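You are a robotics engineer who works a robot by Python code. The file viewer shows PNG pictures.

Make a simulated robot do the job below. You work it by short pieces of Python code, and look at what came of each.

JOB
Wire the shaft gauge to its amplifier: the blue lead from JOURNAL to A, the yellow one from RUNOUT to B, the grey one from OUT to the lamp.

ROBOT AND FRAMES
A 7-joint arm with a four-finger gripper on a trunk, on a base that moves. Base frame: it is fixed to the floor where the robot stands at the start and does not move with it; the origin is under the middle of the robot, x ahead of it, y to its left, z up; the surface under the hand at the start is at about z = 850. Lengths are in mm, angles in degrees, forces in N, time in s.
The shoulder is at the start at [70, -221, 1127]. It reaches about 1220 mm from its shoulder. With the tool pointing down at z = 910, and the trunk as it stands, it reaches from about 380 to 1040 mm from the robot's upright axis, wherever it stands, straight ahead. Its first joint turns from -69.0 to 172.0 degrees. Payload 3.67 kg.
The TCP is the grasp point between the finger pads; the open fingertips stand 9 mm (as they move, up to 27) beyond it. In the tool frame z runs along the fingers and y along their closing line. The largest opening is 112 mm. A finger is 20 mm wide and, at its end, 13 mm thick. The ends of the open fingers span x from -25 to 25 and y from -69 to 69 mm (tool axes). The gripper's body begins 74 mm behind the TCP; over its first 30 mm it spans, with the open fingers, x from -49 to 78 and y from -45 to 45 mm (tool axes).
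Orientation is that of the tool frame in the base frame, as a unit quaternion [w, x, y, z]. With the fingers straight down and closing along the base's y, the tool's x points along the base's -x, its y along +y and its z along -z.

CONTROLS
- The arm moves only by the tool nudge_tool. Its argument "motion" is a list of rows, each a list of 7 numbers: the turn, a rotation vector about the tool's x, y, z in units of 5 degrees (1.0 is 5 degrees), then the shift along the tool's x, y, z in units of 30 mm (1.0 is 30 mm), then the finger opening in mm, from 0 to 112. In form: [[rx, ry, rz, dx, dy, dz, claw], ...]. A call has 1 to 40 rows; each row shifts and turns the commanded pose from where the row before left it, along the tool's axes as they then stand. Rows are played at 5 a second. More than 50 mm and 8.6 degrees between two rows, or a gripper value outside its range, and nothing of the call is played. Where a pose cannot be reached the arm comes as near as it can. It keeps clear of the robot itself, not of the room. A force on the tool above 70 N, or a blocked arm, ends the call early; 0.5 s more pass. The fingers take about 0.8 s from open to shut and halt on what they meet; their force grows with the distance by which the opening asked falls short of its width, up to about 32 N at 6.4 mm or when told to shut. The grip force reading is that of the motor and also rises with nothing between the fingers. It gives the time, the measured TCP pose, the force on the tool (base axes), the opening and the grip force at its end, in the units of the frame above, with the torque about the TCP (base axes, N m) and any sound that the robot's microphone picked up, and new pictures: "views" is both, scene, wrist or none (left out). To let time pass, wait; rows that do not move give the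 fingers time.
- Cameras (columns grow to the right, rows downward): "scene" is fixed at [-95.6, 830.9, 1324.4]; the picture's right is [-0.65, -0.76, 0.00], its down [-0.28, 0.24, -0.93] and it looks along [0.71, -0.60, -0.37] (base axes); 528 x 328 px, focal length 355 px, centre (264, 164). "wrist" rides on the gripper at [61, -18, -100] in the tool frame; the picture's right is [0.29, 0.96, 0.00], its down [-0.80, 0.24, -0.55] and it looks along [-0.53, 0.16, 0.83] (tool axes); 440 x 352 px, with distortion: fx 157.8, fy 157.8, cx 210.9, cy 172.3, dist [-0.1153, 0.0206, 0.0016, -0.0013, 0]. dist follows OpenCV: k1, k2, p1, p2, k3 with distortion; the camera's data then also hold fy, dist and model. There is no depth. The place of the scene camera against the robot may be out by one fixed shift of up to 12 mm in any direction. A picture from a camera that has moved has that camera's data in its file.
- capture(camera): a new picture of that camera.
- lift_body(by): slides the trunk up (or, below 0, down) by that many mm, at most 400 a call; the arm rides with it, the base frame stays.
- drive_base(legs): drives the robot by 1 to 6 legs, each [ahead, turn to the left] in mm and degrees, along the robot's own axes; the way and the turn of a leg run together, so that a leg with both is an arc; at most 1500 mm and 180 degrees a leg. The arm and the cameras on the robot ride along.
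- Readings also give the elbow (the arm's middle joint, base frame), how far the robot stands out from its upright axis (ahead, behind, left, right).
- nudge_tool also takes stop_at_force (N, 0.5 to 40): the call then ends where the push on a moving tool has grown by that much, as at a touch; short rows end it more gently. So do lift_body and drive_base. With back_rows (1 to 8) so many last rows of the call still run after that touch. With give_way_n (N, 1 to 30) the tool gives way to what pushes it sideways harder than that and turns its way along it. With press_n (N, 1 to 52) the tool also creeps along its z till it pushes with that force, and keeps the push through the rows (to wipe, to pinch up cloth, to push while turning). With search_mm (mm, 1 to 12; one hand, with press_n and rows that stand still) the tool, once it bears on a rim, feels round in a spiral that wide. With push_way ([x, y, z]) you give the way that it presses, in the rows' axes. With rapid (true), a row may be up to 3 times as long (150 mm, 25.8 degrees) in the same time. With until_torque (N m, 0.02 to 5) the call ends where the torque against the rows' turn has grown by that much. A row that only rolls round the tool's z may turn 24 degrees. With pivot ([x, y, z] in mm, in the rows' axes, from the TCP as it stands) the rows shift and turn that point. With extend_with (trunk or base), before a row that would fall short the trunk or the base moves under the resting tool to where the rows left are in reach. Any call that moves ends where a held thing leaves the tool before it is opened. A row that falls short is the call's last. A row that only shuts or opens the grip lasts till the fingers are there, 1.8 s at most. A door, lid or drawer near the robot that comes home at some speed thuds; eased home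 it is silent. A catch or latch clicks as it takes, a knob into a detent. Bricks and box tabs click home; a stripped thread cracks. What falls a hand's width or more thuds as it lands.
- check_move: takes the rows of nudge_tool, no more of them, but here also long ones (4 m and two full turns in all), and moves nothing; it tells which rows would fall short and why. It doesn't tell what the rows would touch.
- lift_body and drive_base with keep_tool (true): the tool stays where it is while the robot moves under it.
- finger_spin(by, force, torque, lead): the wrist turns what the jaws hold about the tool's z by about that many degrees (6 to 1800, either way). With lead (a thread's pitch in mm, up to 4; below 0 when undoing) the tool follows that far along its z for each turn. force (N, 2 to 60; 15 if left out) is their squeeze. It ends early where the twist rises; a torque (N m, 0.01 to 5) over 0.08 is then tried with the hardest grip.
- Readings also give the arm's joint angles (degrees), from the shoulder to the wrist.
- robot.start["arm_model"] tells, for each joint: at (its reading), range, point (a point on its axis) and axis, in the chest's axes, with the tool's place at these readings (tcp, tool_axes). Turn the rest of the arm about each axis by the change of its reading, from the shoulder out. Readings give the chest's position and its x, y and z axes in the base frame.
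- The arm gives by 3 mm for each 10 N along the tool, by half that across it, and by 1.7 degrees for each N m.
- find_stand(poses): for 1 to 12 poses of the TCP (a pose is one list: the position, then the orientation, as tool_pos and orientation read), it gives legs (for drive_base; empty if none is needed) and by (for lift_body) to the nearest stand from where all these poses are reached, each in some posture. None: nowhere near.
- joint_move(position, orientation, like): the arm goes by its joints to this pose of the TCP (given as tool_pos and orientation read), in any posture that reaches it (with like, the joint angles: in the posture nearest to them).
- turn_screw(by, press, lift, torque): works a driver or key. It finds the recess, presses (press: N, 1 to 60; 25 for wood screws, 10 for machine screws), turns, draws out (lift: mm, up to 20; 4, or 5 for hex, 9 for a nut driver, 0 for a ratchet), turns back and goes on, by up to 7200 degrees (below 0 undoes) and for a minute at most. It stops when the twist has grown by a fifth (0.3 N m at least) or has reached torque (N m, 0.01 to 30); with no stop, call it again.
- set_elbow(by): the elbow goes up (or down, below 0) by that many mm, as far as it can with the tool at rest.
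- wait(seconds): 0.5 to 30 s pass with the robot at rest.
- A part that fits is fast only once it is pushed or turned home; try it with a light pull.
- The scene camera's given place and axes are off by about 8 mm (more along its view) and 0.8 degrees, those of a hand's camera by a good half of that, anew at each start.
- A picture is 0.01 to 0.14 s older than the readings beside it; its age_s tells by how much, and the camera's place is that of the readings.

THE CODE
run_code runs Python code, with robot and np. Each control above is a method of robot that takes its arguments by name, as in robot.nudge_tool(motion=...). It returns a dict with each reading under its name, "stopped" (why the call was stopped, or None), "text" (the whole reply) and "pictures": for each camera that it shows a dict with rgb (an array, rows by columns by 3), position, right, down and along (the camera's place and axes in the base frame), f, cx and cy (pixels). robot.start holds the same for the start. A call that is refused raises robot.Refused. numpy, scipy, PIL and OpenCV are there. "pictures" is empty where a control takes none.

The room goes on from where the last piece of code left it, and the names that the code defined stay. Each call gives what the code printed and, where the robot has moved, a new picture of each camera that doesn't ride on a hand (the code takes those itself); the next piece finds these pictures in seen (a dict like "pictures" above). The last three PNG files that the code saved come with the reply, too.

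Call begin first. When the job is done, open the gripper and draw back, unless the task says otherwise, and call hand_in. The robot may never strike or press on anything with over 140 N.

Request:
begin()

```text
The code runs in /workdir/runs/start0.
time: 0.0
tool_pos: [635.5, 33.7, 1231.4]
orientation: [0.0, 0.001, 1.0, 0.0]
ft_force: [0.4, 0.0, -0.4]
moment: [-0.01, -0.03, 0.0]
grip_width: 112.1
grip_force: 0.1
joint angles: [164.8, -2.7, 26.9, 99.9, -4.9, -65.4, 28.7]
elbow: [239.8, -179.2, 1618.3]
trunk travel left (down, up): [-575.0, 265.0]
robot x, y, heading: [3.4, -0.1, 0.1]
stands out: [699.0, 280.0, 300.0, 300.0]
chest position: [-0.3, 0.2, 1127.1]
chest axes: [[1.0, 0.0, -0.0001], [0.0, 1.0, 0.0002], [0.0001, -0.0002, 1.0]]
at 0 s; pictures: scene
```

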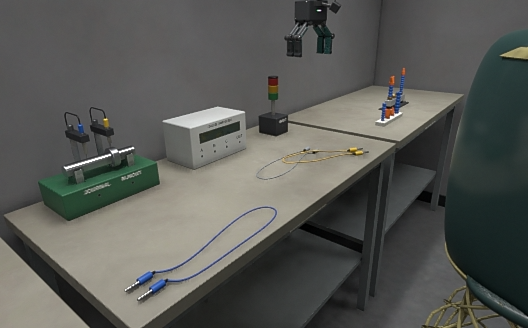

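```python
from PIL import Image
import cv2
print(robot.start.keys())
print(robot.start['arm_model'])
r=robot.capture(camera='wrist')
print(r['text'])
p=r['pictures']['wrist']
print({k:v for k,v in p.items() if k!='rgb'})
Image.fromarray(p['rgb']).resize((1320,1056),Image.LANCZOS).save('w.png')
s=robot.capture(camera='scene')['pictures']['scene']
print({k:v for k,v in s.items() if k!='rgb'})
Image.fromarray(s['rgb']).resize((1584,984),Image.LANCZOS).save('s.png')
```

```text
dict_keys(['stopped', 'text', 'time', 'tool_pos', 'orientation', 'ft_force', 'moment', 'grip_width', 'grip_force', 'joint angles', 'elbow', 'trunk travel left (down, up)', 'robot x, y, heading', 'stands out', 'chest position', 'chest axes', 'pictures', 'arm_model'])
{'at': [164.79, -2.73, 26.9, 99.88, -4.91, -65.4, 28.73], 'range': [[-66.0, 170.0], [-23.0, 147.0], [-147.0, 147.0], [2.0, 144.0], [-164.0, 164.0], [-115.0, 115.0], [-172.0, 172.0]], 'point': [[69.8, -136.0, 0.1], [69.8, -221.3, 0.1], [110.7, -213.9, 150.5], [237.3, -180.0, 492.0], [374.6, -108.3, 461.2], [634.8, 34.4, 325.3], [634.8, 34.4, 270.3]], 'axis': [[0.0, -1.0, 0.0002], [0.965, 0.0, -0.2623], [0.262, 0.0477, 0.9639], [-0.4478, 0.8908, 0.0776], [0.7973, 0.4371, -0.4163], [0.4808, -0.8768, 0.0002], [0.0001, -0.0002, -1.0]], 'slides': [False, False, False, False, False, False, False], 'tcp': [634.9, 34.3, 103.9], 'tool_axes': [[-1.0, 0.0, -0.0001], [0.0, 1.0, -0.0002], [0.0001, -0.0002, -1.0]]}
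taken
{'position': array([ 575.2,   15. , 1330.4]), 'right': array([-2.890e-01,  9.573e-01,  1.000e-04]), 'down': array([0.7962, 0.2403, 0.5553]), 'along': array([ 0.5316,  0.1606, -0.8317]), 'f': 157.8, 'cx': 210.9, 'cy': 172.3, 'fy': 157.8, 'dist': array([-0.1153,  0.0206,  0.0016, -0.0013,  0.    ]), 'model': 'radial', 'age_s': 0.032}
{'position': array([ -95.6,  830.9, 1324.4]), 'right': array([-0.6487, -0.7611,  0.    ]), 'down': array([-0.282 ,  0.2403, -0.9288]), 'along': array([ 0.7069, -0.6025, -0.3705]), 'f': 354.9, 'cx': 264.0, 'cy': 164.0, 'age_s': 0.056}
at 0 s; pictures: w.png, s.png
```

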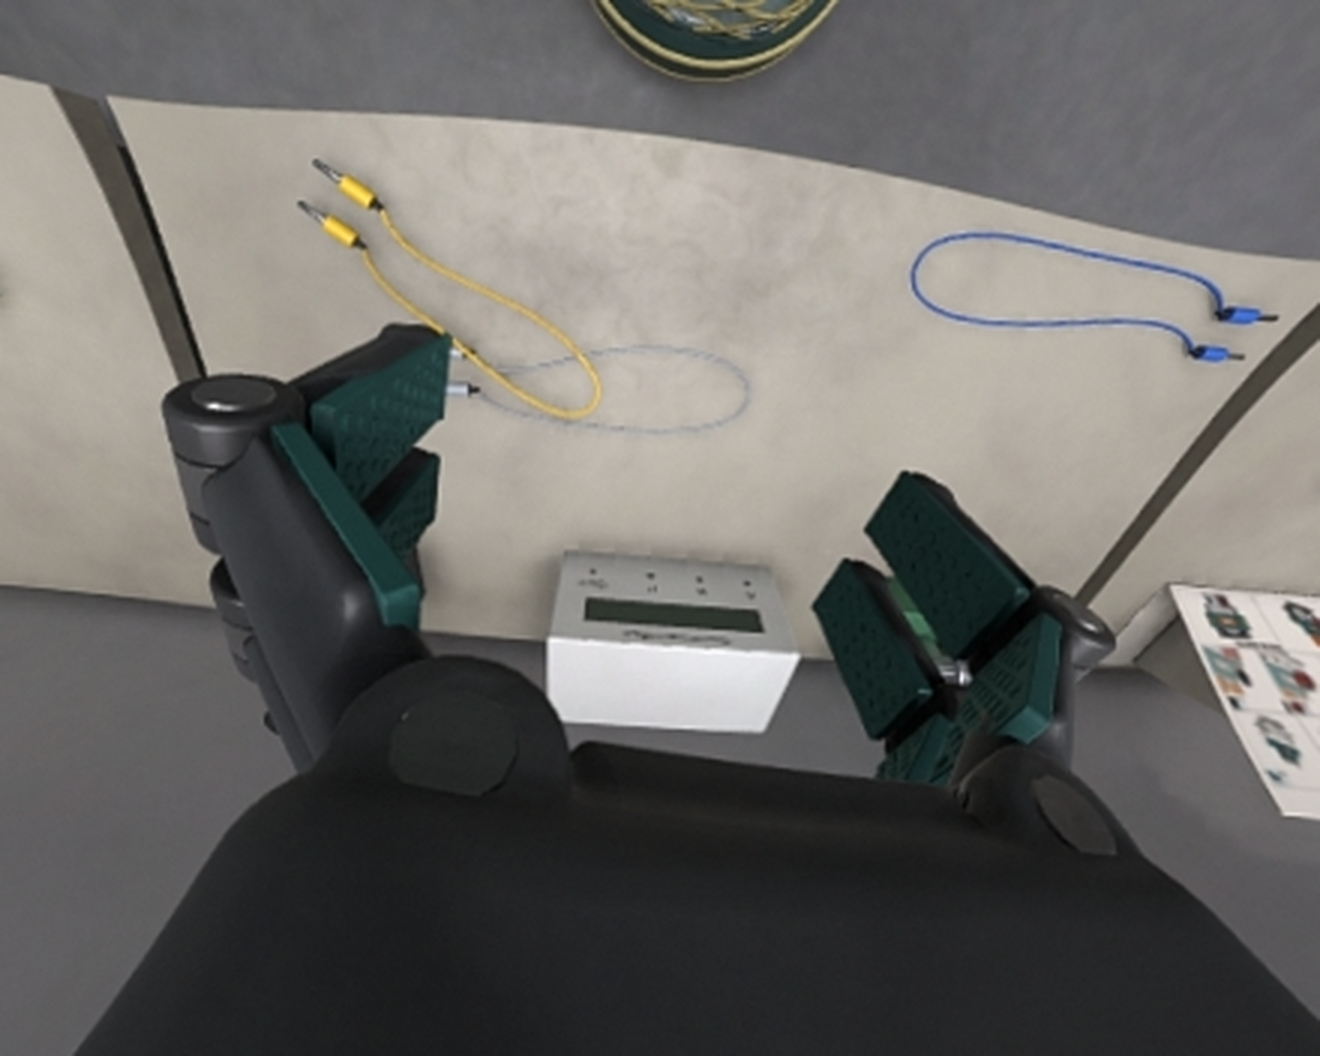

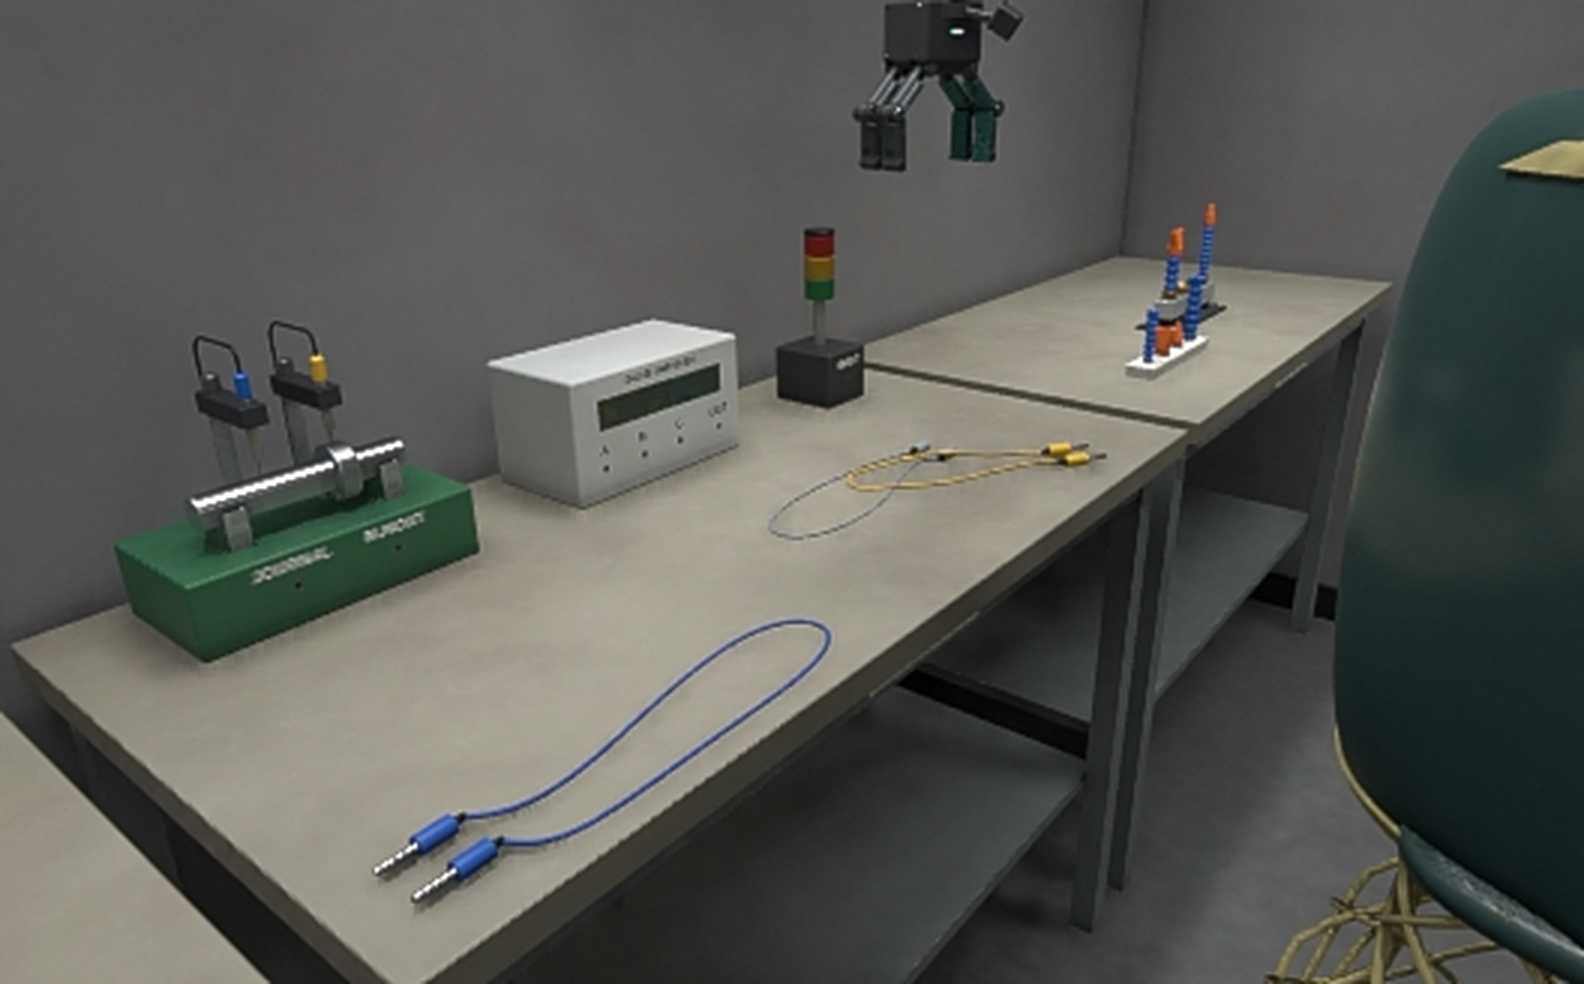

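```python
from scipy.spatial.transform import Rotation as Rot
import time, pickle
def q2R(q): return Rot.from_quat([q[1],q[2],q[3],q[0]]).as_matrix()
def R2q(R):
    x,y,z,w=Rot.from_matrix(R).as_quat(); return [w,x,y,z]
def camK(p): return np.array([[p['f'],0,p['cx']],[0,p.get('fy',p['f']),p['cy']],[0,0,1.]])
def camR(p): return np.array([p['right'],p['down'],p['along']]).T
def ray(p,u,v):
    d=np.array(p.get('dist',np.zeros(5)),float)
    n=cv2.undistortPointsIter(np.array([[[u,v]]],float),camK(p),d,None,None,(cv2.TERM_CRITERIA_COUNT|cv2.TERM_CRITERIA_EPS,100,1e-9))[0,0]
    w=camR(p)@np.array([n[0],n[1],1.]); return np.array(p['position'],float),w/np.linalg.norm(w)
def onz(p,u,v,z=850):
    o,d=ray(p,u,v); return o+d*(z-o[2])/d[2]
def proj(p,X):
    X=np.atleast_2d(np.array(X,float)); c=(X-p['position'])@camR(p)
    d=np.array(p.get('dist',np.zeros(5)),float)
    return cv2.projectPoints(c,np.zeros(3),np.zeros(3),camK(p),d)[0][:,0]
def tri(obs):
    A=np.zeros((3,3));b=np.zeros(3)
    for p,u,v in obs:
        o,d=ray(p,u,v);M=np.eye(3)-np.outer(d,d);A+=M;b+=M@o
    X=np.linalg.solve(A,b)
    return X,[np.round(proj(p,X)[0]-[u,v],2) for p,u,v in obs]
np.set_printoptions(precision=2,suppress=True)
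s0=s;w0=p
def S(u,v): return ((u+.5)/3-.5,(v+.5)/3-.5)
for n,(u,v) in dict(gFL=(207,660),gFR=(479,552),gBL=(133,612),aFL=(583,506),aFR=(738,445),aBL=(501,481),lFL=(828,406),lFR=(863,396),lBL=(779,397),b1tip=(376,873),b1back=(460,820),b2tip=(414,898),b2back=(498,843),y1=(1058,450),y2=(1076,459),g1=(920,446),tFL=(418,984),tFR=(1186,428),tBL=(14,648)).items():
    print(n,onz(s0,*S(u,v)))
for n,(u,v) in dict(y1tip=(316,161),y1back=(374,203),y2tip=(301,203),y2back=(355,239),b1tip=(1277,318),b1b=(1228,315),b2tip=(1243,356),b2b=(1198,352),g=(460,389),aFR=(566,550),aFL=(768,567)).items():
    print(n,onz(w0,*S(u,v),855))
```

```text
gFL [841.56 696.8  850.  ]
gFR [896.65 420.86 850.  ]
gBL [982.11 727.04 850.  ]
aFL [937.34 272.5  850.  ]
aFR [991.6    2.26 850.  ]
aBL [1074.47  308.48  850.  ]
lFL [1045.48 -211.21  850.  ]
lFR [1049.31 -288.27  850.  ]
lBL [1130.06 -185.15  850.  ]
b1tip [485.79 683.14 850.  ]
b1back [499.92 620.63 850.  ]
b2tip [448.76 673.49 850.  ]
b2back [461.71 611.45 850.  ]
y1 [ 697.7  -311.18  850.  ]
y2 [ 660.84 -299.95  850.  ]
g1 [ 828.68 -182.54  850.  ]
tFL [382.66 698.1  850.  ]
tFR [ 637.13 -526.86  850.  ]
tBL [974.25 820.91 850.  ]
y1tip [ 600.46 -265.12  855.  ]
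y1back [ 622.61 -211.34  855.  ]
y2tip [ 637.58 -279.03  855.  ]
y2back [ 657.09 -227.43  855.  ]
b1tip [426.5  697.87 855.  ]
b1b [440.5  643.52 855.  ]
b2tip [465.27 705.05 855.  ]
b2b [479.7  648.45 855.  ]
g [ 776.43 -113.25  855.  ]
aFR [950.67  38.79 855.  ]
aFL [902.19 298.01 855.  ]
at 0 s; pictures: none, as the robot has not moved
```

```python
for n,a,b in [('b1tip',(414,898),(1277,318)),('b2tip',(376,873),(1243,356)),('y1tip',(1104,456),(316,161)),('y2tip',(1087,446),(301,203)),('aFR',(738,445),(566,550)),('aFL',(583,506),(768,567)),('aTL',(574,386),(800,655)),('aTR',(735,335),(547,642)),('A',(606,469),(747,583)),('B',(645,454),(699,579)),('C',(680,440),(650,575)),('OUT',(718,426),(592,571))]:
    print(n,*tri([(s0,*S(*a)),(w0,*S(*b))]))
```

```text
b1tip [429.98 679.43 867.17] [array([-0.35, -0.23]), array([-0.13, -0.2 ])]
b2tip [467.41 688.31 865.82] [array([-0.34, -0.25]), array([-0.13, -0.2 ])]
y1tip [ 595.61 -253.06  881.75] [array([-1.3,  0.3]), array([-1.42, -1.9 ])]
y2tip [ 630.18 -265.97  882.69] [array([-1.42,  0.28]), array([-1.53, -1.96])]
aFR [940.46  39.15 870.66] [array([0.43, 0.29]), array([0.19, 0.52])]
aFL [896.36 292.93 866.76] [array([0.49, 0.43]), array([0.19, 0.55])]
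aTL [ 896.25  294.05 1007.8 ] [array([0.02, 0.03]), array([0.01, 0.04])]
aTR [ 944.87   37.63 1014.26] [array([0.31, 0.31]), array([0.15, 0.54])]
A [901.91 257.87 901.53] [array([0.31, 0.29]), array([0.13, 0.38])]
B [911.63 198.79 903.06] [array([0.37, 0.33]), array([0.15, 0.47])]
C [922.27 140.81 904.29] [array([0.54, 0.44]), array([0.22, 0.68])]
OUT [935.68  73.52 904.63] [array([0.5 , 0.38]), array([0.22, 0.65])]
at 0 s; pictures: none, as the robot has not moved
```

```python
st={'r':robot.start,'grip':112.}
def upd(r):
    if 'tool_pos' in r: st['r']=r
    return r
def pose():
    r=st['r']; return np.array(r['tool_pos'],float),q2R(r['orientation'])
R0=np.diag([-1.,1,-1])
def ori(yaw,tilt=0,roll=0):
    # tool -x points along heading yaw; tilt>0: fingers lean forward
    return Rot.from_euler('z',yaw,degrees=True).as_matrix()@Rot.from_euler('x',roll,degrees=True).as_matrix()@Rot.from_euler('y',-tilt,degrees=True).as_matrix()@R0
def rows_to(P,R,grip=None,step=35,astep=7,frm=None):
    p0,Ra=frm if frm is not None else pose()
    g=st['grip'] if grip is None else grip
    P=np.array(P,float)
    rv=Rot.from_matrix(Ra.T@R).as_rotvec()
    n=int(max(1,np.ceil(np.linalg.norm(P-p0)/step),np.ceil(np.degrees(np.linalg.norm(rv))/astep)))
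    rows=[];Rc=Ra
    for i in range(n):
        d=Rc.T@((P-p0)/n)
        rows.append([*(np.degrees(rv)/n/5),*(d/30),g])
        Rc=Rc@Rot.from_rotvec(rv/n).as_matrix()
    return [[float(x) for x in r] for r in rows]
def brief(r):
    print('t',r['time'],'pos',r['tool_pos'],'F',r['ft_force'],'M',r['moment'],'grip',r['grip_width'],r['grip_force'],'stop',r['stopped'],'J',r['joint angles'])
def go(P,R,grip=None,step=35,astep=7,quiet=False,**kw):
    rows=rows_to(P,R,grip,step,astep)
    if grip is not None: st['grip']=grip
    for i in range(0,len(rows),40):
        r=upd(robot.nudge_tool(motion=rows[i:i+40],**kw))
        if r['stopped']: break
    p,Rn=pose()
    if not quiet:
        brief(r); print('  err',p-np.array(P),np.degrees(Rot.from_matrix(Rn@R.T).as_rotvec()))
    return r
pics={}
def snap(name,cam='wrist',k=3,save=True):
    p=robot.capture(camera=cam)['pictures'][cam]; p['tool']=pose(); pics[name]=p
    if save: Image.fromarray(p['rgb']).resize((p['rgb'].shape[1]*k,p['rgb'].shape[0]*k),Image.BICUBIC).save(name+'.png')
    return p
def crop(p,u0,v0,u1,v1,k=8,name='c',marks=None,grid=10):
    im=cv2.resize(p['rgb'][v0:v1,u0:u1],None,fx=k,fy=k,interpolation=cv2.INTER_CUBIC).copy()
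    f=lambda u,v:(int(round((u-u0+.5)*k-.5)),int(round((v-v0+.5)*k-.5)))
    if grid:
        for u in range(-(-u0//grid)*grid,u1,grid):
            x=f(u,0)[0];cv2.line(im,(x,0),(x,8),(255,0,0),1);cv2.putText(im,str(u),(x-12,20),0,.4,(255,0,0),1)
        for v in range(-(-v0//grid)*grid,v1,grid):
            y=f(0,v)[1];cv2.line(im,(0,y),(8,y),(255,0,0),1);cv2.putText(im,str(v),(10,y+4),0,.4,(255,0,0),1)
    if marks is not None:
        for u,v in marks: cv2.drawMarker(im,f(u,v),(255,0,255),cv2.MARKER_CROSS,9,1)
    if name: Image.fromarray(im).save(name+'.png')
    return im
R=ori(11,25)
rows=rows_to([760,140,1020],R)
print(robot.check_move(motion=rows)['text'])
r=go([760,140,1020],R)
snap('a1')
```

```text
every row is in reach
t 3.1 pos [760.3, 139.7, 1017.8] F [0.8, 0.5, 0.3] M [0.02, 0.03, 0.0] grip 112.1 0.0 stop None J [142.4, -5.3, 35.9, 100.3, -53.2, -31.4, 60.9]
  err [ 0.3 -0.3 -2.2] [-0.1   0.27 -0.08]
at 3 s; pictures: scene, a1.png
```

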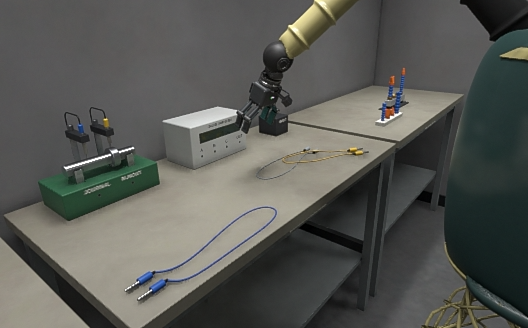

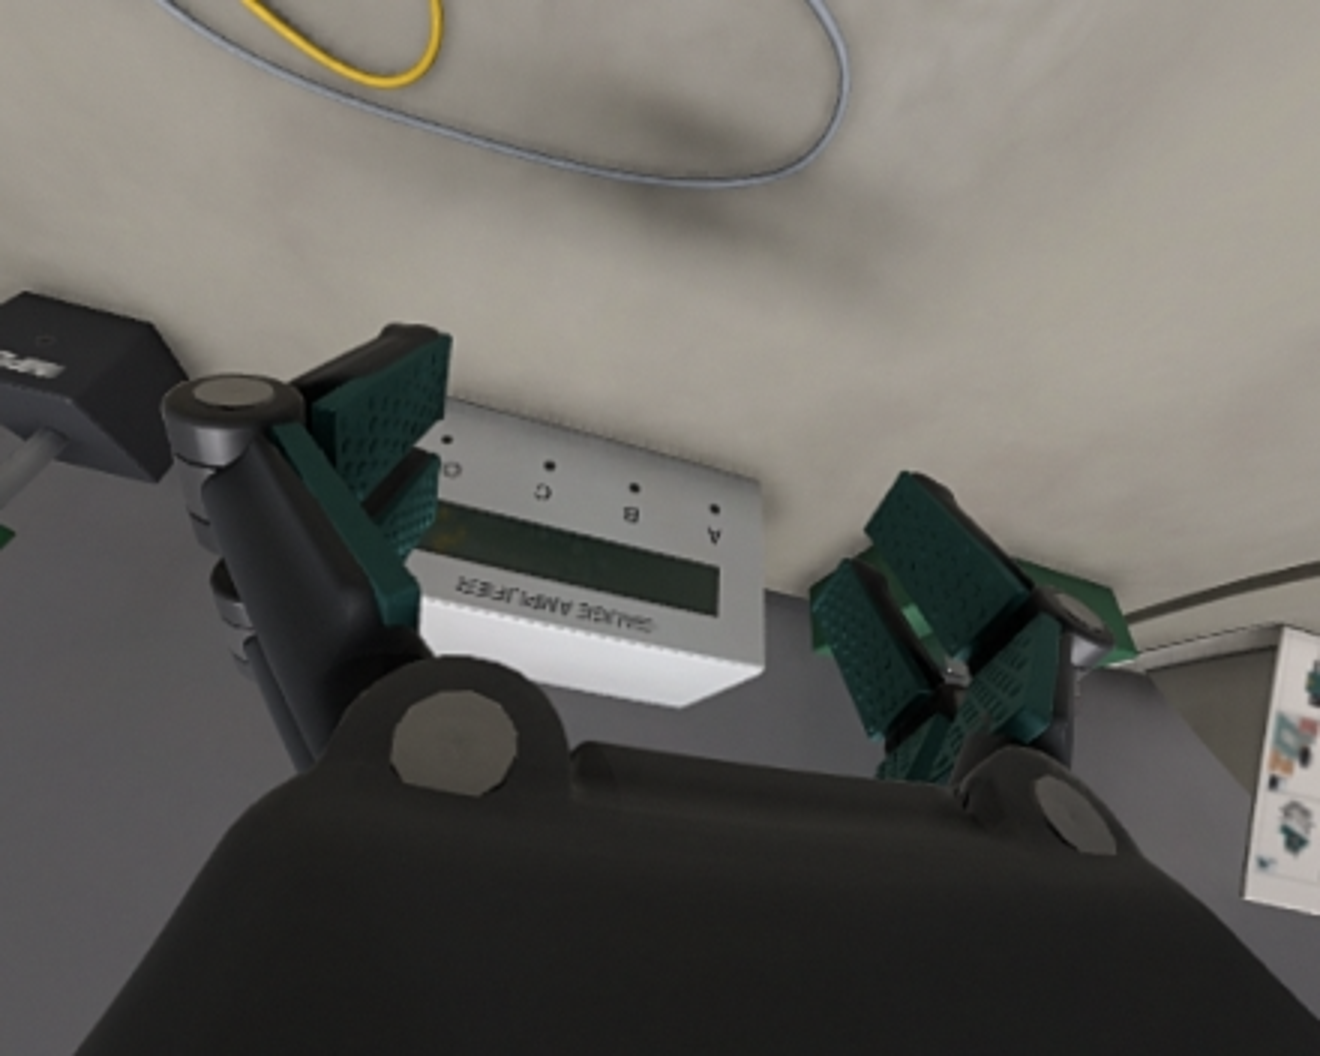

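```python
go([850,150,935],ori(11,15)); snap('a2')
go([835,230,940],ori(-20,15)); snap('a3')
go([855,60,940],ori(40,15)); snap('a4')
```

```text
t 4.3 pos [848.8, 150.9, 936.2] F [-0.1, 0.0, 0.3] M [-0.01, -0.04, 0.0] grip 112.1 0.1 stop None J [125.2, -4.7, 38.0, 81.2, -48.7, -43.6, 47.4]
  err [-1.2  0.9  1.2] [-0.01 -0.48 -0.01]
t 5.8 pos [835.5, 231.9, 939.9] F [0.0, -0.2, -0.2] M [0.02, 0.01, -0.01] grip 112.1 0.1 stop None J [125.0, -16.3, 36.4, 71.4, -42.3, -53.0, 78.2]
  err [ 0.5  1.9 -0.1] [0.12 0.28 0.03]
t 8.1 pos [855.6, 58.2, 941.5] F [0.6, -0.4, -0.4] M [0.0, 0.02, -0.01] grip 112.1 0.0 stop None J [120.8, 12.0, 46.5, 86.5, -57.1, -46.3, 14.8]
  err [ 0.6 -1.8  1.5] [ 0.01 -0.43  0.46]
at 8 s; pictures: scene, a2.png, a3.png, a4.png
```

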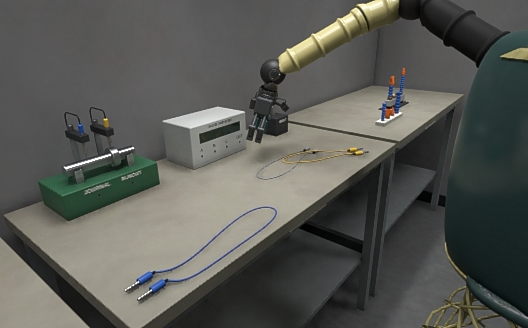

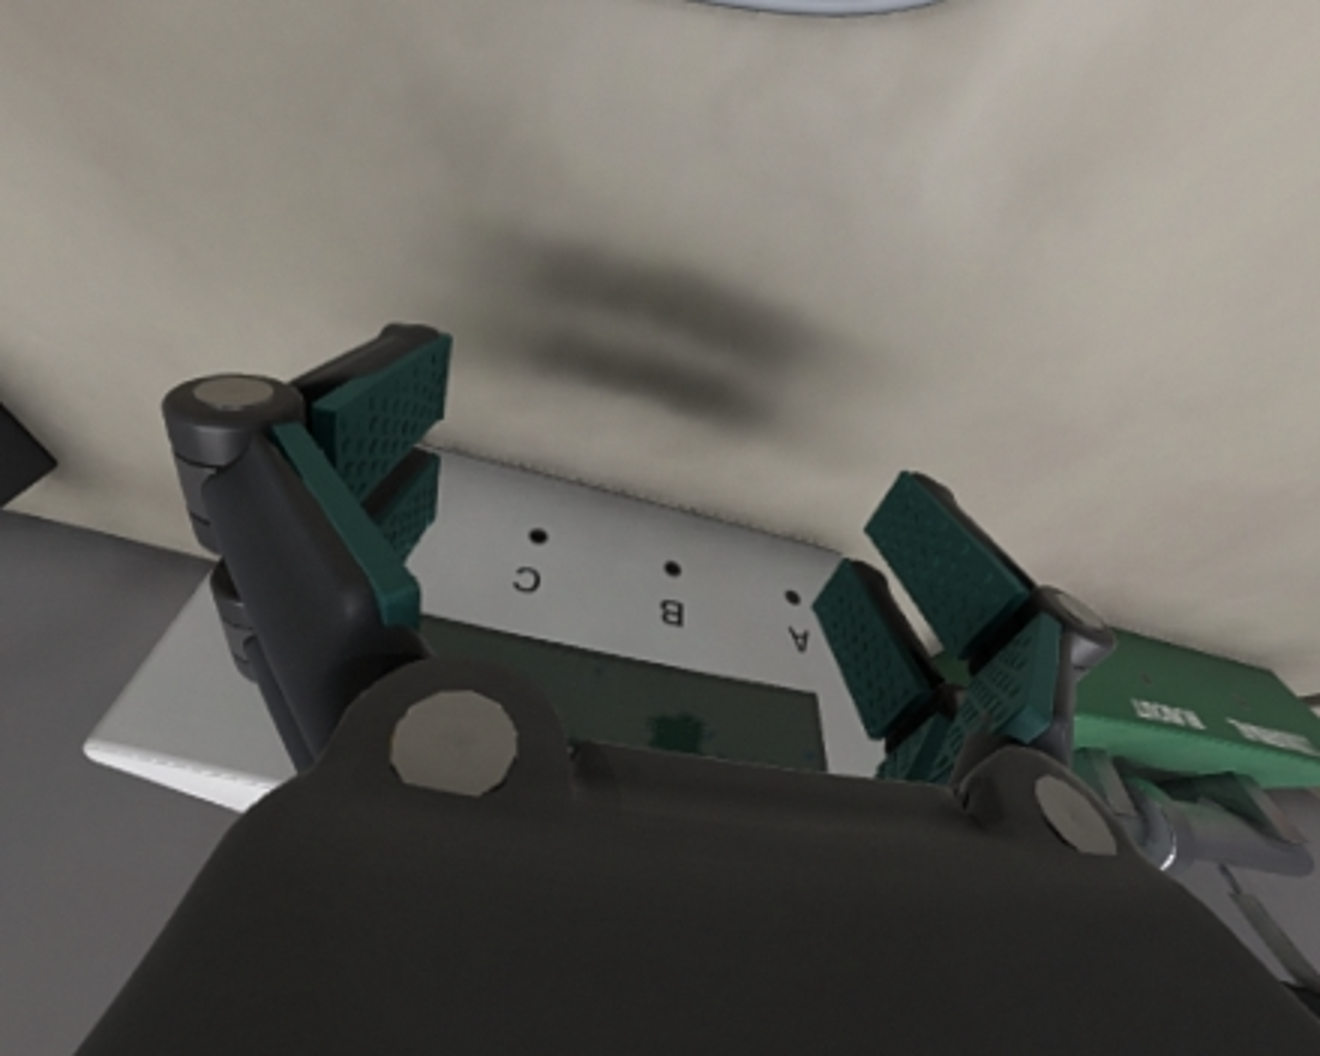

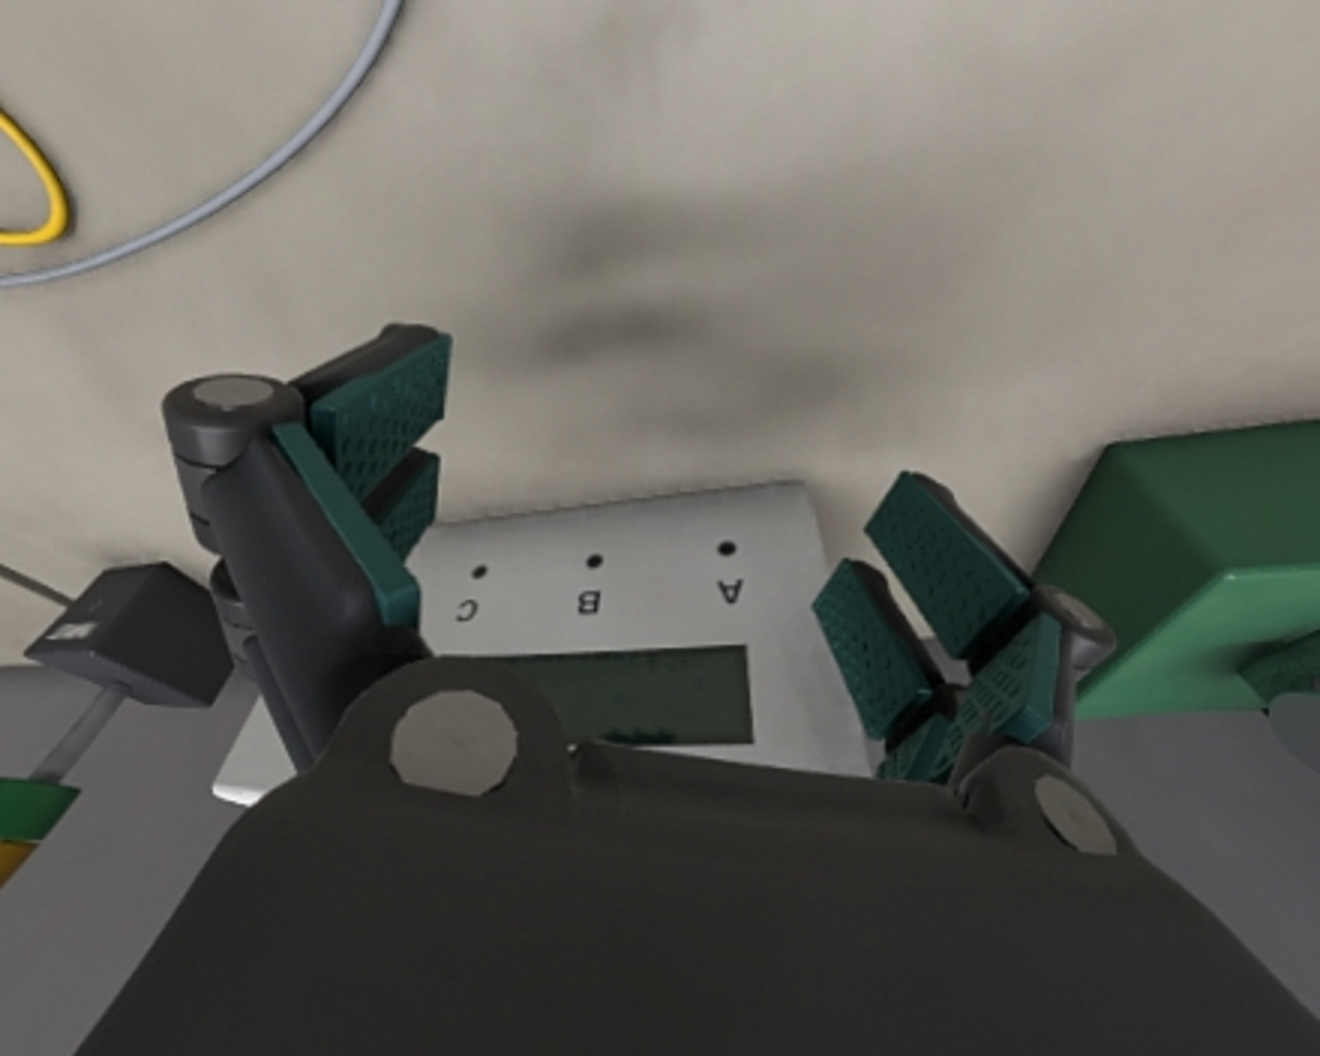

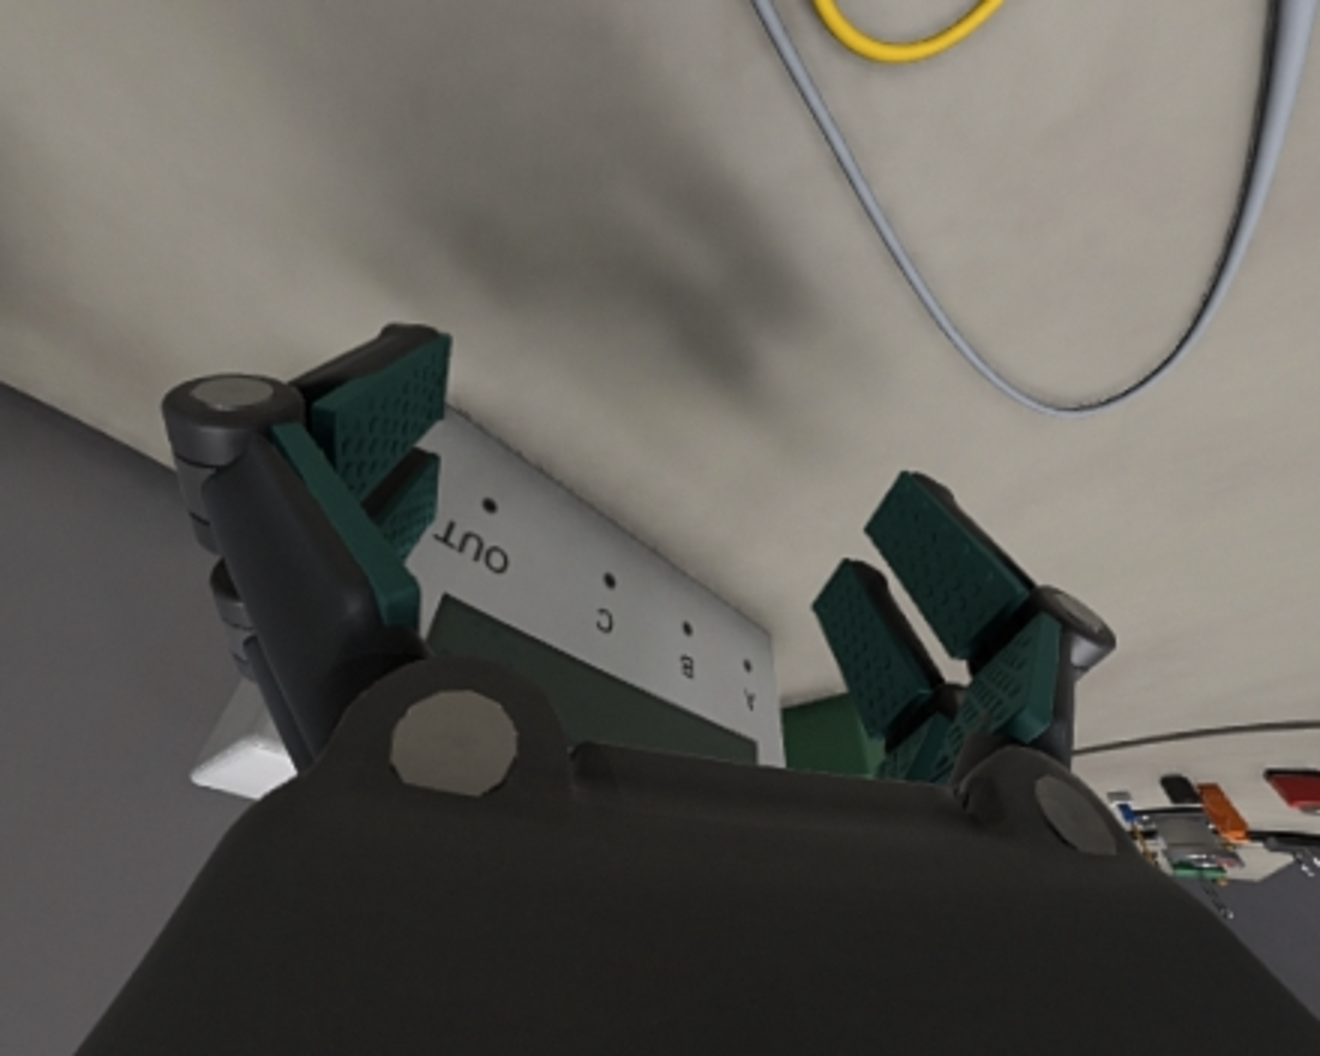

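```python
def blob(p,u,v,rad=5):
    g=p['rgb'].astype(float).mean(2)
    for it in range(3):
        ui,vi=int(round(u)),int(round(v))
        yy,xx=np.mgrid[vi-rad-1:vi+rad+2,ui-rad-1:ui+rad+2]
        w=g[yy,xx]; rr=np.hypot(xx-u,yy-v)
        bg=np.median(w[(rr>rad-1)&(rr<=rad+1)]); m=rr<=rad
        d=np.clip(bg-w,0,None)*m; d=np.clip(d-0.2*d.max(),0,None)
        u,v=(d*xx).sum()/d.sum(),(d*yy).sum()/d.sum()
    return u,v
pics['w0']=w0; w0['tool']=(np.array(robot.start['tool_pos']),q2R(robot.start['orientation']))
OB={}
def add(pt,pic,u,v,rad=5,refine=True):
    uv=S(u,v)
    if refine: uv=blob(pics[pic],*uv,rad)
    OB.setdefault(pt,{})[pic]=uv
for pic,d in dict(w0=dict(A=(747,583),B=(699,579),C=(650,575),OUT=(592,571)),a1=dict(A=(714,509),B=(634,488),C=(549,465),OUT=(447,439)),a2=dict(A=(792,597),B=(672,569),C=(538,536)),a3=dict(A=(727,548),B=(594,561),C=(479,571)),a4=dict(A=(747,665),B=(687,628),C=(610,580),OUT=(489,505))).items():
    for k,uv in d.items(): add(k,pic,*uv,rad=2 if pic=='w0' else (3 if (pic=='a1' or (pic=='a4' and k=='A')) else 4))
for k in OB: print(k,*tri([(pics[n],*uv) for n,uv in OB[k].items()]))
go([820,150,930],ori(11,45)); snap('a5')
go([800,170,930],ori(11,-15)); snap('a6')
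go([800,170,960],ori(-60,0)); snap('a7')
```

```text
A [909.33 262.3  889.53] [array([-0.13, -0.07]), array([0.62, 1.83]), array([-0.41, -0.93]), array([-0.87, -2.57]), array([-0.54,  0.49])]
B [921.06 202.77 889.  ] [array([-0.18,  0.03]), array([0.71, 1.76]), array([-0.07, -0.89]), array([-0.87, -2.32]), array([-0.66,  0.35])]
C [932.94 143.02 888.58] [array([-0.3 ,  0.05]), array([0.62, 1.66]), array([ 0.39, -0.79]), array([-0.74, -2.  ]), array([-0.63,  0.34])]
OUT [945.53  72.96 887.79] [array([-0.44, -0.4 ]), array([0.63, 1.03]), array([ 0.3 , -0.23])]
t 10.0 pos [819.6, 150.6, 929.4] F [0.0, -1.2, 1.1] M [-0.04, -0.01, 0.0] grip 112.1 0.1 stop None J [134.5, -11.7, 29.6, 101.5, -118.1, -25.4, 124.1]
  err [-0.4  0.6 -0.6] [-0.26  0.45 -0.28]
t 12.2 pos [800.0, 169.3, 930.9] F [-0.4, -0.6, -0.5] M [0.02, -0.04, -0.02] grip 112.1 0.1 stop None J [112.1, -2.9, 52.5, 65.1, -40.6, -79.6, 38.9]
  err [ 0.  -0.7  0.9] [ 0.51  0.06 -0.07]
t 15.0 pos [801.7, 170.9, 959.2] F [-0.4, -0.2, -0.1] M [0.0, -0.01, -0.02] grip 112.1 0.1 stop None J [126.4, -8.0, 37.9, 76.3, -30.7, -58.4, 107.3]
  err [ 1.7  0.9 -0.8] [-0.31 -0.08  0.16]
at 15 s; pictures: scene, a5.png, a6.png, a7.png
```

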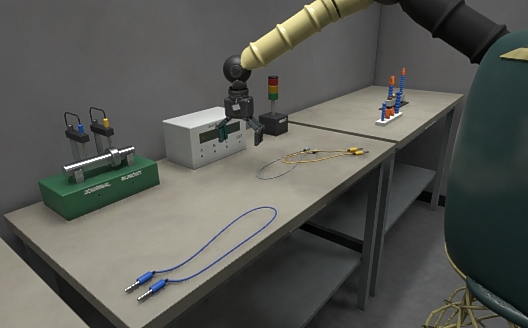

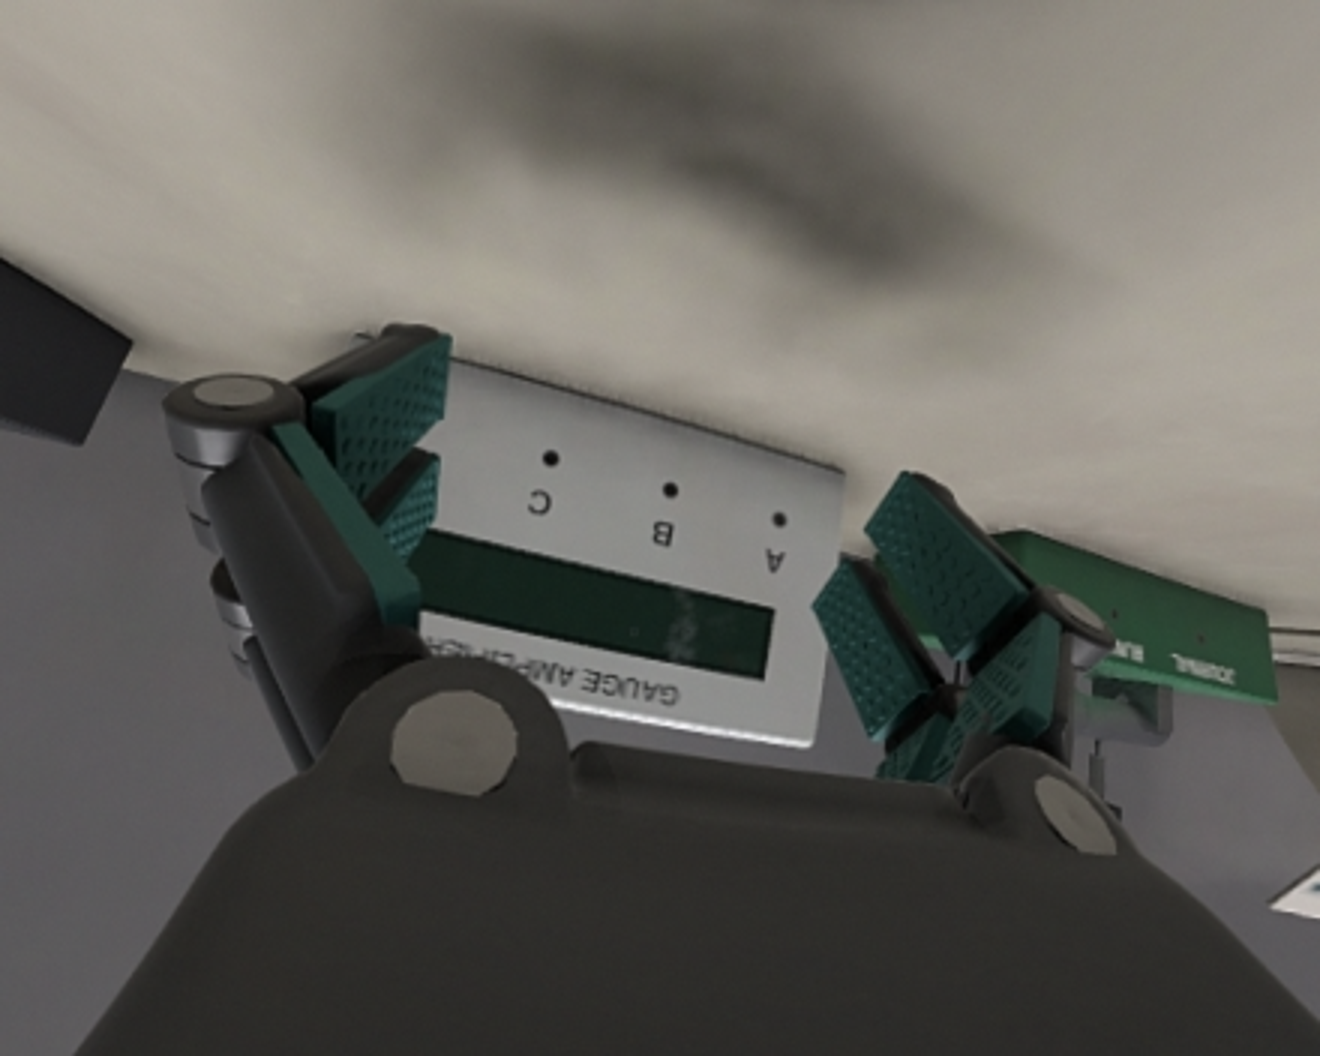

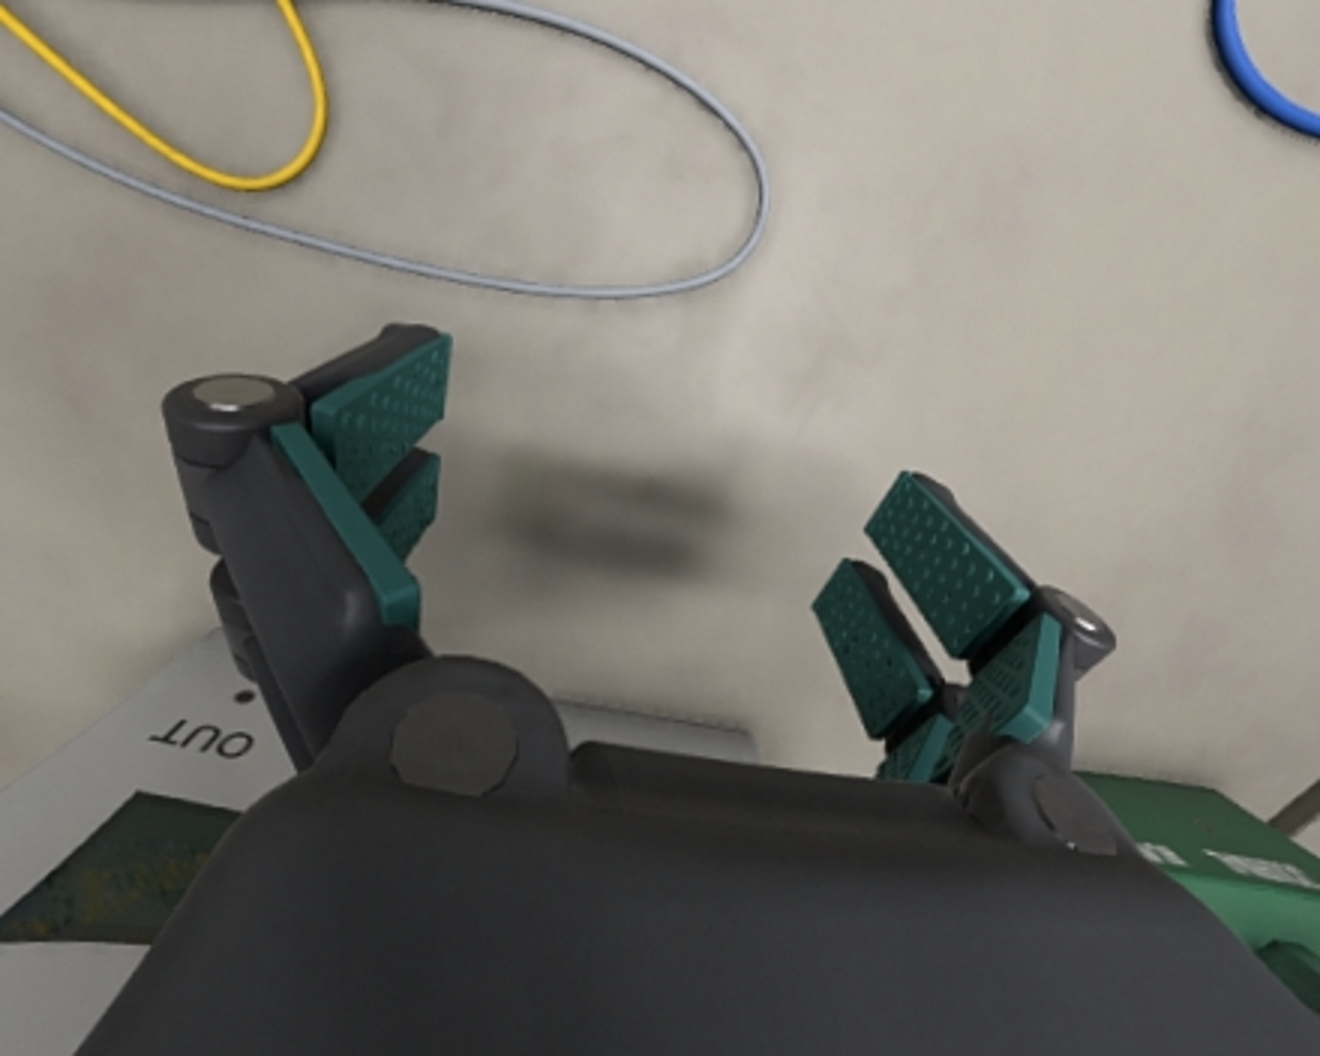

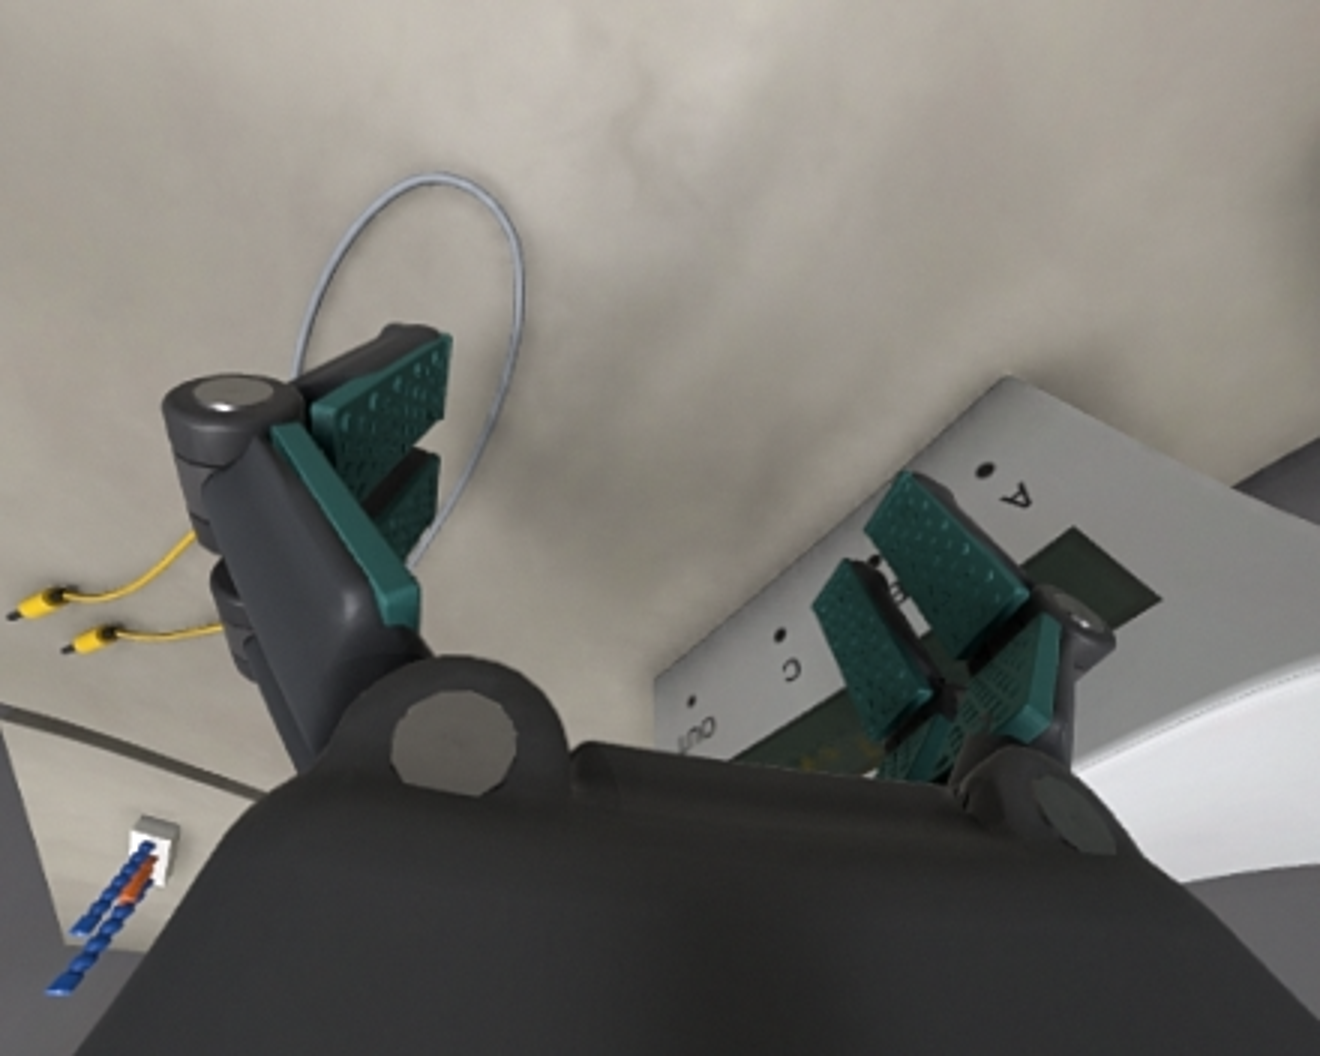

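```python
from scipy.optimize import least_squares
for pic,d in dict(a5=dict(A=(779,519),B=(670,490),C=(550,458)),a6=dict(OUT=(244,696)),a7=dict(A=(985,470),C=(780,635),OUT=(691,701))).items():
    for k,uv in d.items(): add(k,pic,*uv,rad=4 if not(pic=='a7' and k=='OUT') else 3)
for n,p in pics.items():
    P,R=p['tool']; print(n,R.T@(p['position']-P),np.degrees(Rot.from_matrix(R.T@camR(p)).as_rotvec()),p['age_s'])
CAL=np.zeros(6)
def fix(p,c=None):
    c=CAL if c is None else c
    q=dict(p); Rc=camR(p); R=p['tool'][1]
    q['position']=p['position']+R@c[:3]
    Rn=Rc@Rot.from_rotvec(np.radians(c[3:6])).as_matrix()
    q['right'],q['down'],q['along']=Rn.T
    return q
def bundle(prior=(4,.5),sig=.3,verbose=True):
    keys=[k for k in OB if len(OB[k])>=2]
    X0=np.array([tri([(pics[n],*uv) for n,uv in OB[k].items()])[0] for k in keys])
    def res(x):
        c=x[:6];X=x[6:].reshape(-1,3);out=[]
        fp={n:fix(p,c) for n,p in pics.items() if 'dist' in p}
        for k,Xk in zip(keys,X):
            for n,uv in OB[k].items(): out.extend((proj(fp[n],Xk)[0]-uv)/sig)
        return np.r_[out,c[:3]/prior[0],c[3:]/prior[1]]
    s=least_squares(res,np.r_[np.zeros(6),X0.ravel()])
    cov=np.linalg.inv(s.jac.T@s.jac); sd=np.sqrt(np.diag(cov))
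    c=s.x[:6];X=dict(zip(keys,s.x[6:].reshape(-1,3)))
    print('cal',c,'sd',sd[:6],'rms px',np.sqrt(np.mean(s.fun[:-6]**2))*sig)
    for i,k in enumerate(keys):
        print(k,X[k],sd[6+3*i:9+3*i],{n:tuple(np.round(proj(fix(pics[n],c),X[k])[0]-uv,1).tolist()) for n,uv in OB[k].items()} if verbose else '')
    return c,X
CAL,X=bundle()
```

```text
a1 [ 61.3  -18.92 -98.65] [-28.85 -21.46  71.  ] 0.027
a2 [ 60.15 -18.79 -99.1 ] [-28.88 -21.39  71.03] 0.046
a3 [  60.63  -18.7  -100.16] [-29.02 -21.51  71.  ] 0.036
a4 [ 59.76 -18.82 -99.46] [-29.   -21.37  71.05] 0.031
w0 [ 60.26 -18.82 -99.  ] [-28.98 -21.47  70.85] 0.032
a5 [ 60.74 -19.73 -99.16] [-28.91 -21.36  70.92] 0.05
a6 [  60.28  -19.06 -100.93] [-28.78 -21.35  71.06] 0.021
a7 [ 60.59 -17.37 -97.71] [-28.87 -21.54  70.94] 0.047
cal [-3.82 -6.24  7.89 -0.59  0.09 -0.08] sd [0.46 0.48 0.76 0.08 0.08 0.12] rms px 0.34405838824894464
A [913.61 255.28 888.42] [0.44 0.41 0.75] {'w0': (-0.3, -0.4), 'a1': (0.4, 0.9), 'a2': (-0.1, -0.5), 'a3': (-0.4, -0.3), 'a4': (0.1, -0.1), 'a5': (-0.1, -0.0), 'a7': (0.5, 0.1)}
B [925.25 196.88 888.16] [0.47 0.4  0.73] {'w0': (-0.2, -0.2), 'a1': (0.5, 0.9), 'a2': (0.0, -0.2), 'a3': (-0.2, -0.1), 'a4': (-0.2, -0.1), 'a5': (-0.1, -0.1)}
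C [936.36 138.17 888.15] [0.41 0.39 0.75] {'w0': (-0.1, -0.2), 'a1': (0.5, 0.8), 'a2': (0.1, -0.2), 'a3': (-0.2, -0.1), 'a4': (-0.1, -0.0), 'a5': (-0.1, -0.3), 'a7': (0.1, 0.2)}
OUT [948.72  69.55 888.17] [0.56 0.47 0.83] {'w0': (-0.1, -0.5), 'a1': (0.3, 0.5), 'a4': (0.0, -0.4), 'a6': (0.1, 0.4), 'a7': (-0.5, 0.0)}
at 15 s; pictures: none, as the robot has not moved
```

```python
def tproj(p,Xt,cal=True):
    P,R=p['tool']; return proj(fix(p) if cal else p,P+np.atleast_2d(Xt)@R.T)
tips=np.array([[x,y,9] for y in(-56,56) for x in (25,5,-5,-25)],float)
p=pics['a6']
print(tproj(p,tips)); print(tproj(p,tips,False))
crop(p,120,90,330,240,6,'c1',marks=tproj(p,tips))
go([740,200,980],ori(11,10))
r=upd(robot.nudge_tool(motion=[[0,0,0,0,0,0,14]]*3)); st['grip']=14; brief(r)
p=snap('f14')
tips=np.array([[x,y,27] for y in(-7,7) for x in (25,5,-5,-25)],float)
crop(p,140,90,300,260,6,'c2',marks=tproj(p,tips))
```

```text
[[149.87 109.86]
 [146.99 138.2 ]
 [145.88 150.62]
 [144.16 172.38]
 [301.24 155.53]
 [287.56 176.11]
 [281.31 185.29]
 [269.93 201.67]]
[[144.5  112.26]
 [142.26 138.47]
 [141.4  150.09]
 [140.1  170.68]
 [287.91 154.23]
 [275.86 174.05]
 [270.34 182.95]
 [260.26 198.91]]
t 17.8 pos [740.2, 199.4, 980.0] F [0.3, 0.3, 0.9] M [0.0, 0.01, -0.04] grip 112.1 0.0 stop None J [128.3, -2.3, 49.4, 90.1, -53.1, -52.4, 58.4]
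  err [ 0.2 -0.6  0. ] [-0.03  0.09 -0.18]
t 19.2 pos [739.8, 200.6, 979.7] F [0.2, -0.4, 0.1] M [0.01, -0.01, 0.04] grip 14.7 0.1 stop None J [128.2, -2.3, 49.4, 90.0, -53.0, -52.4, 58.4]
at 19 s; pictures: scene, c1.png, f14.png, c2.png
```

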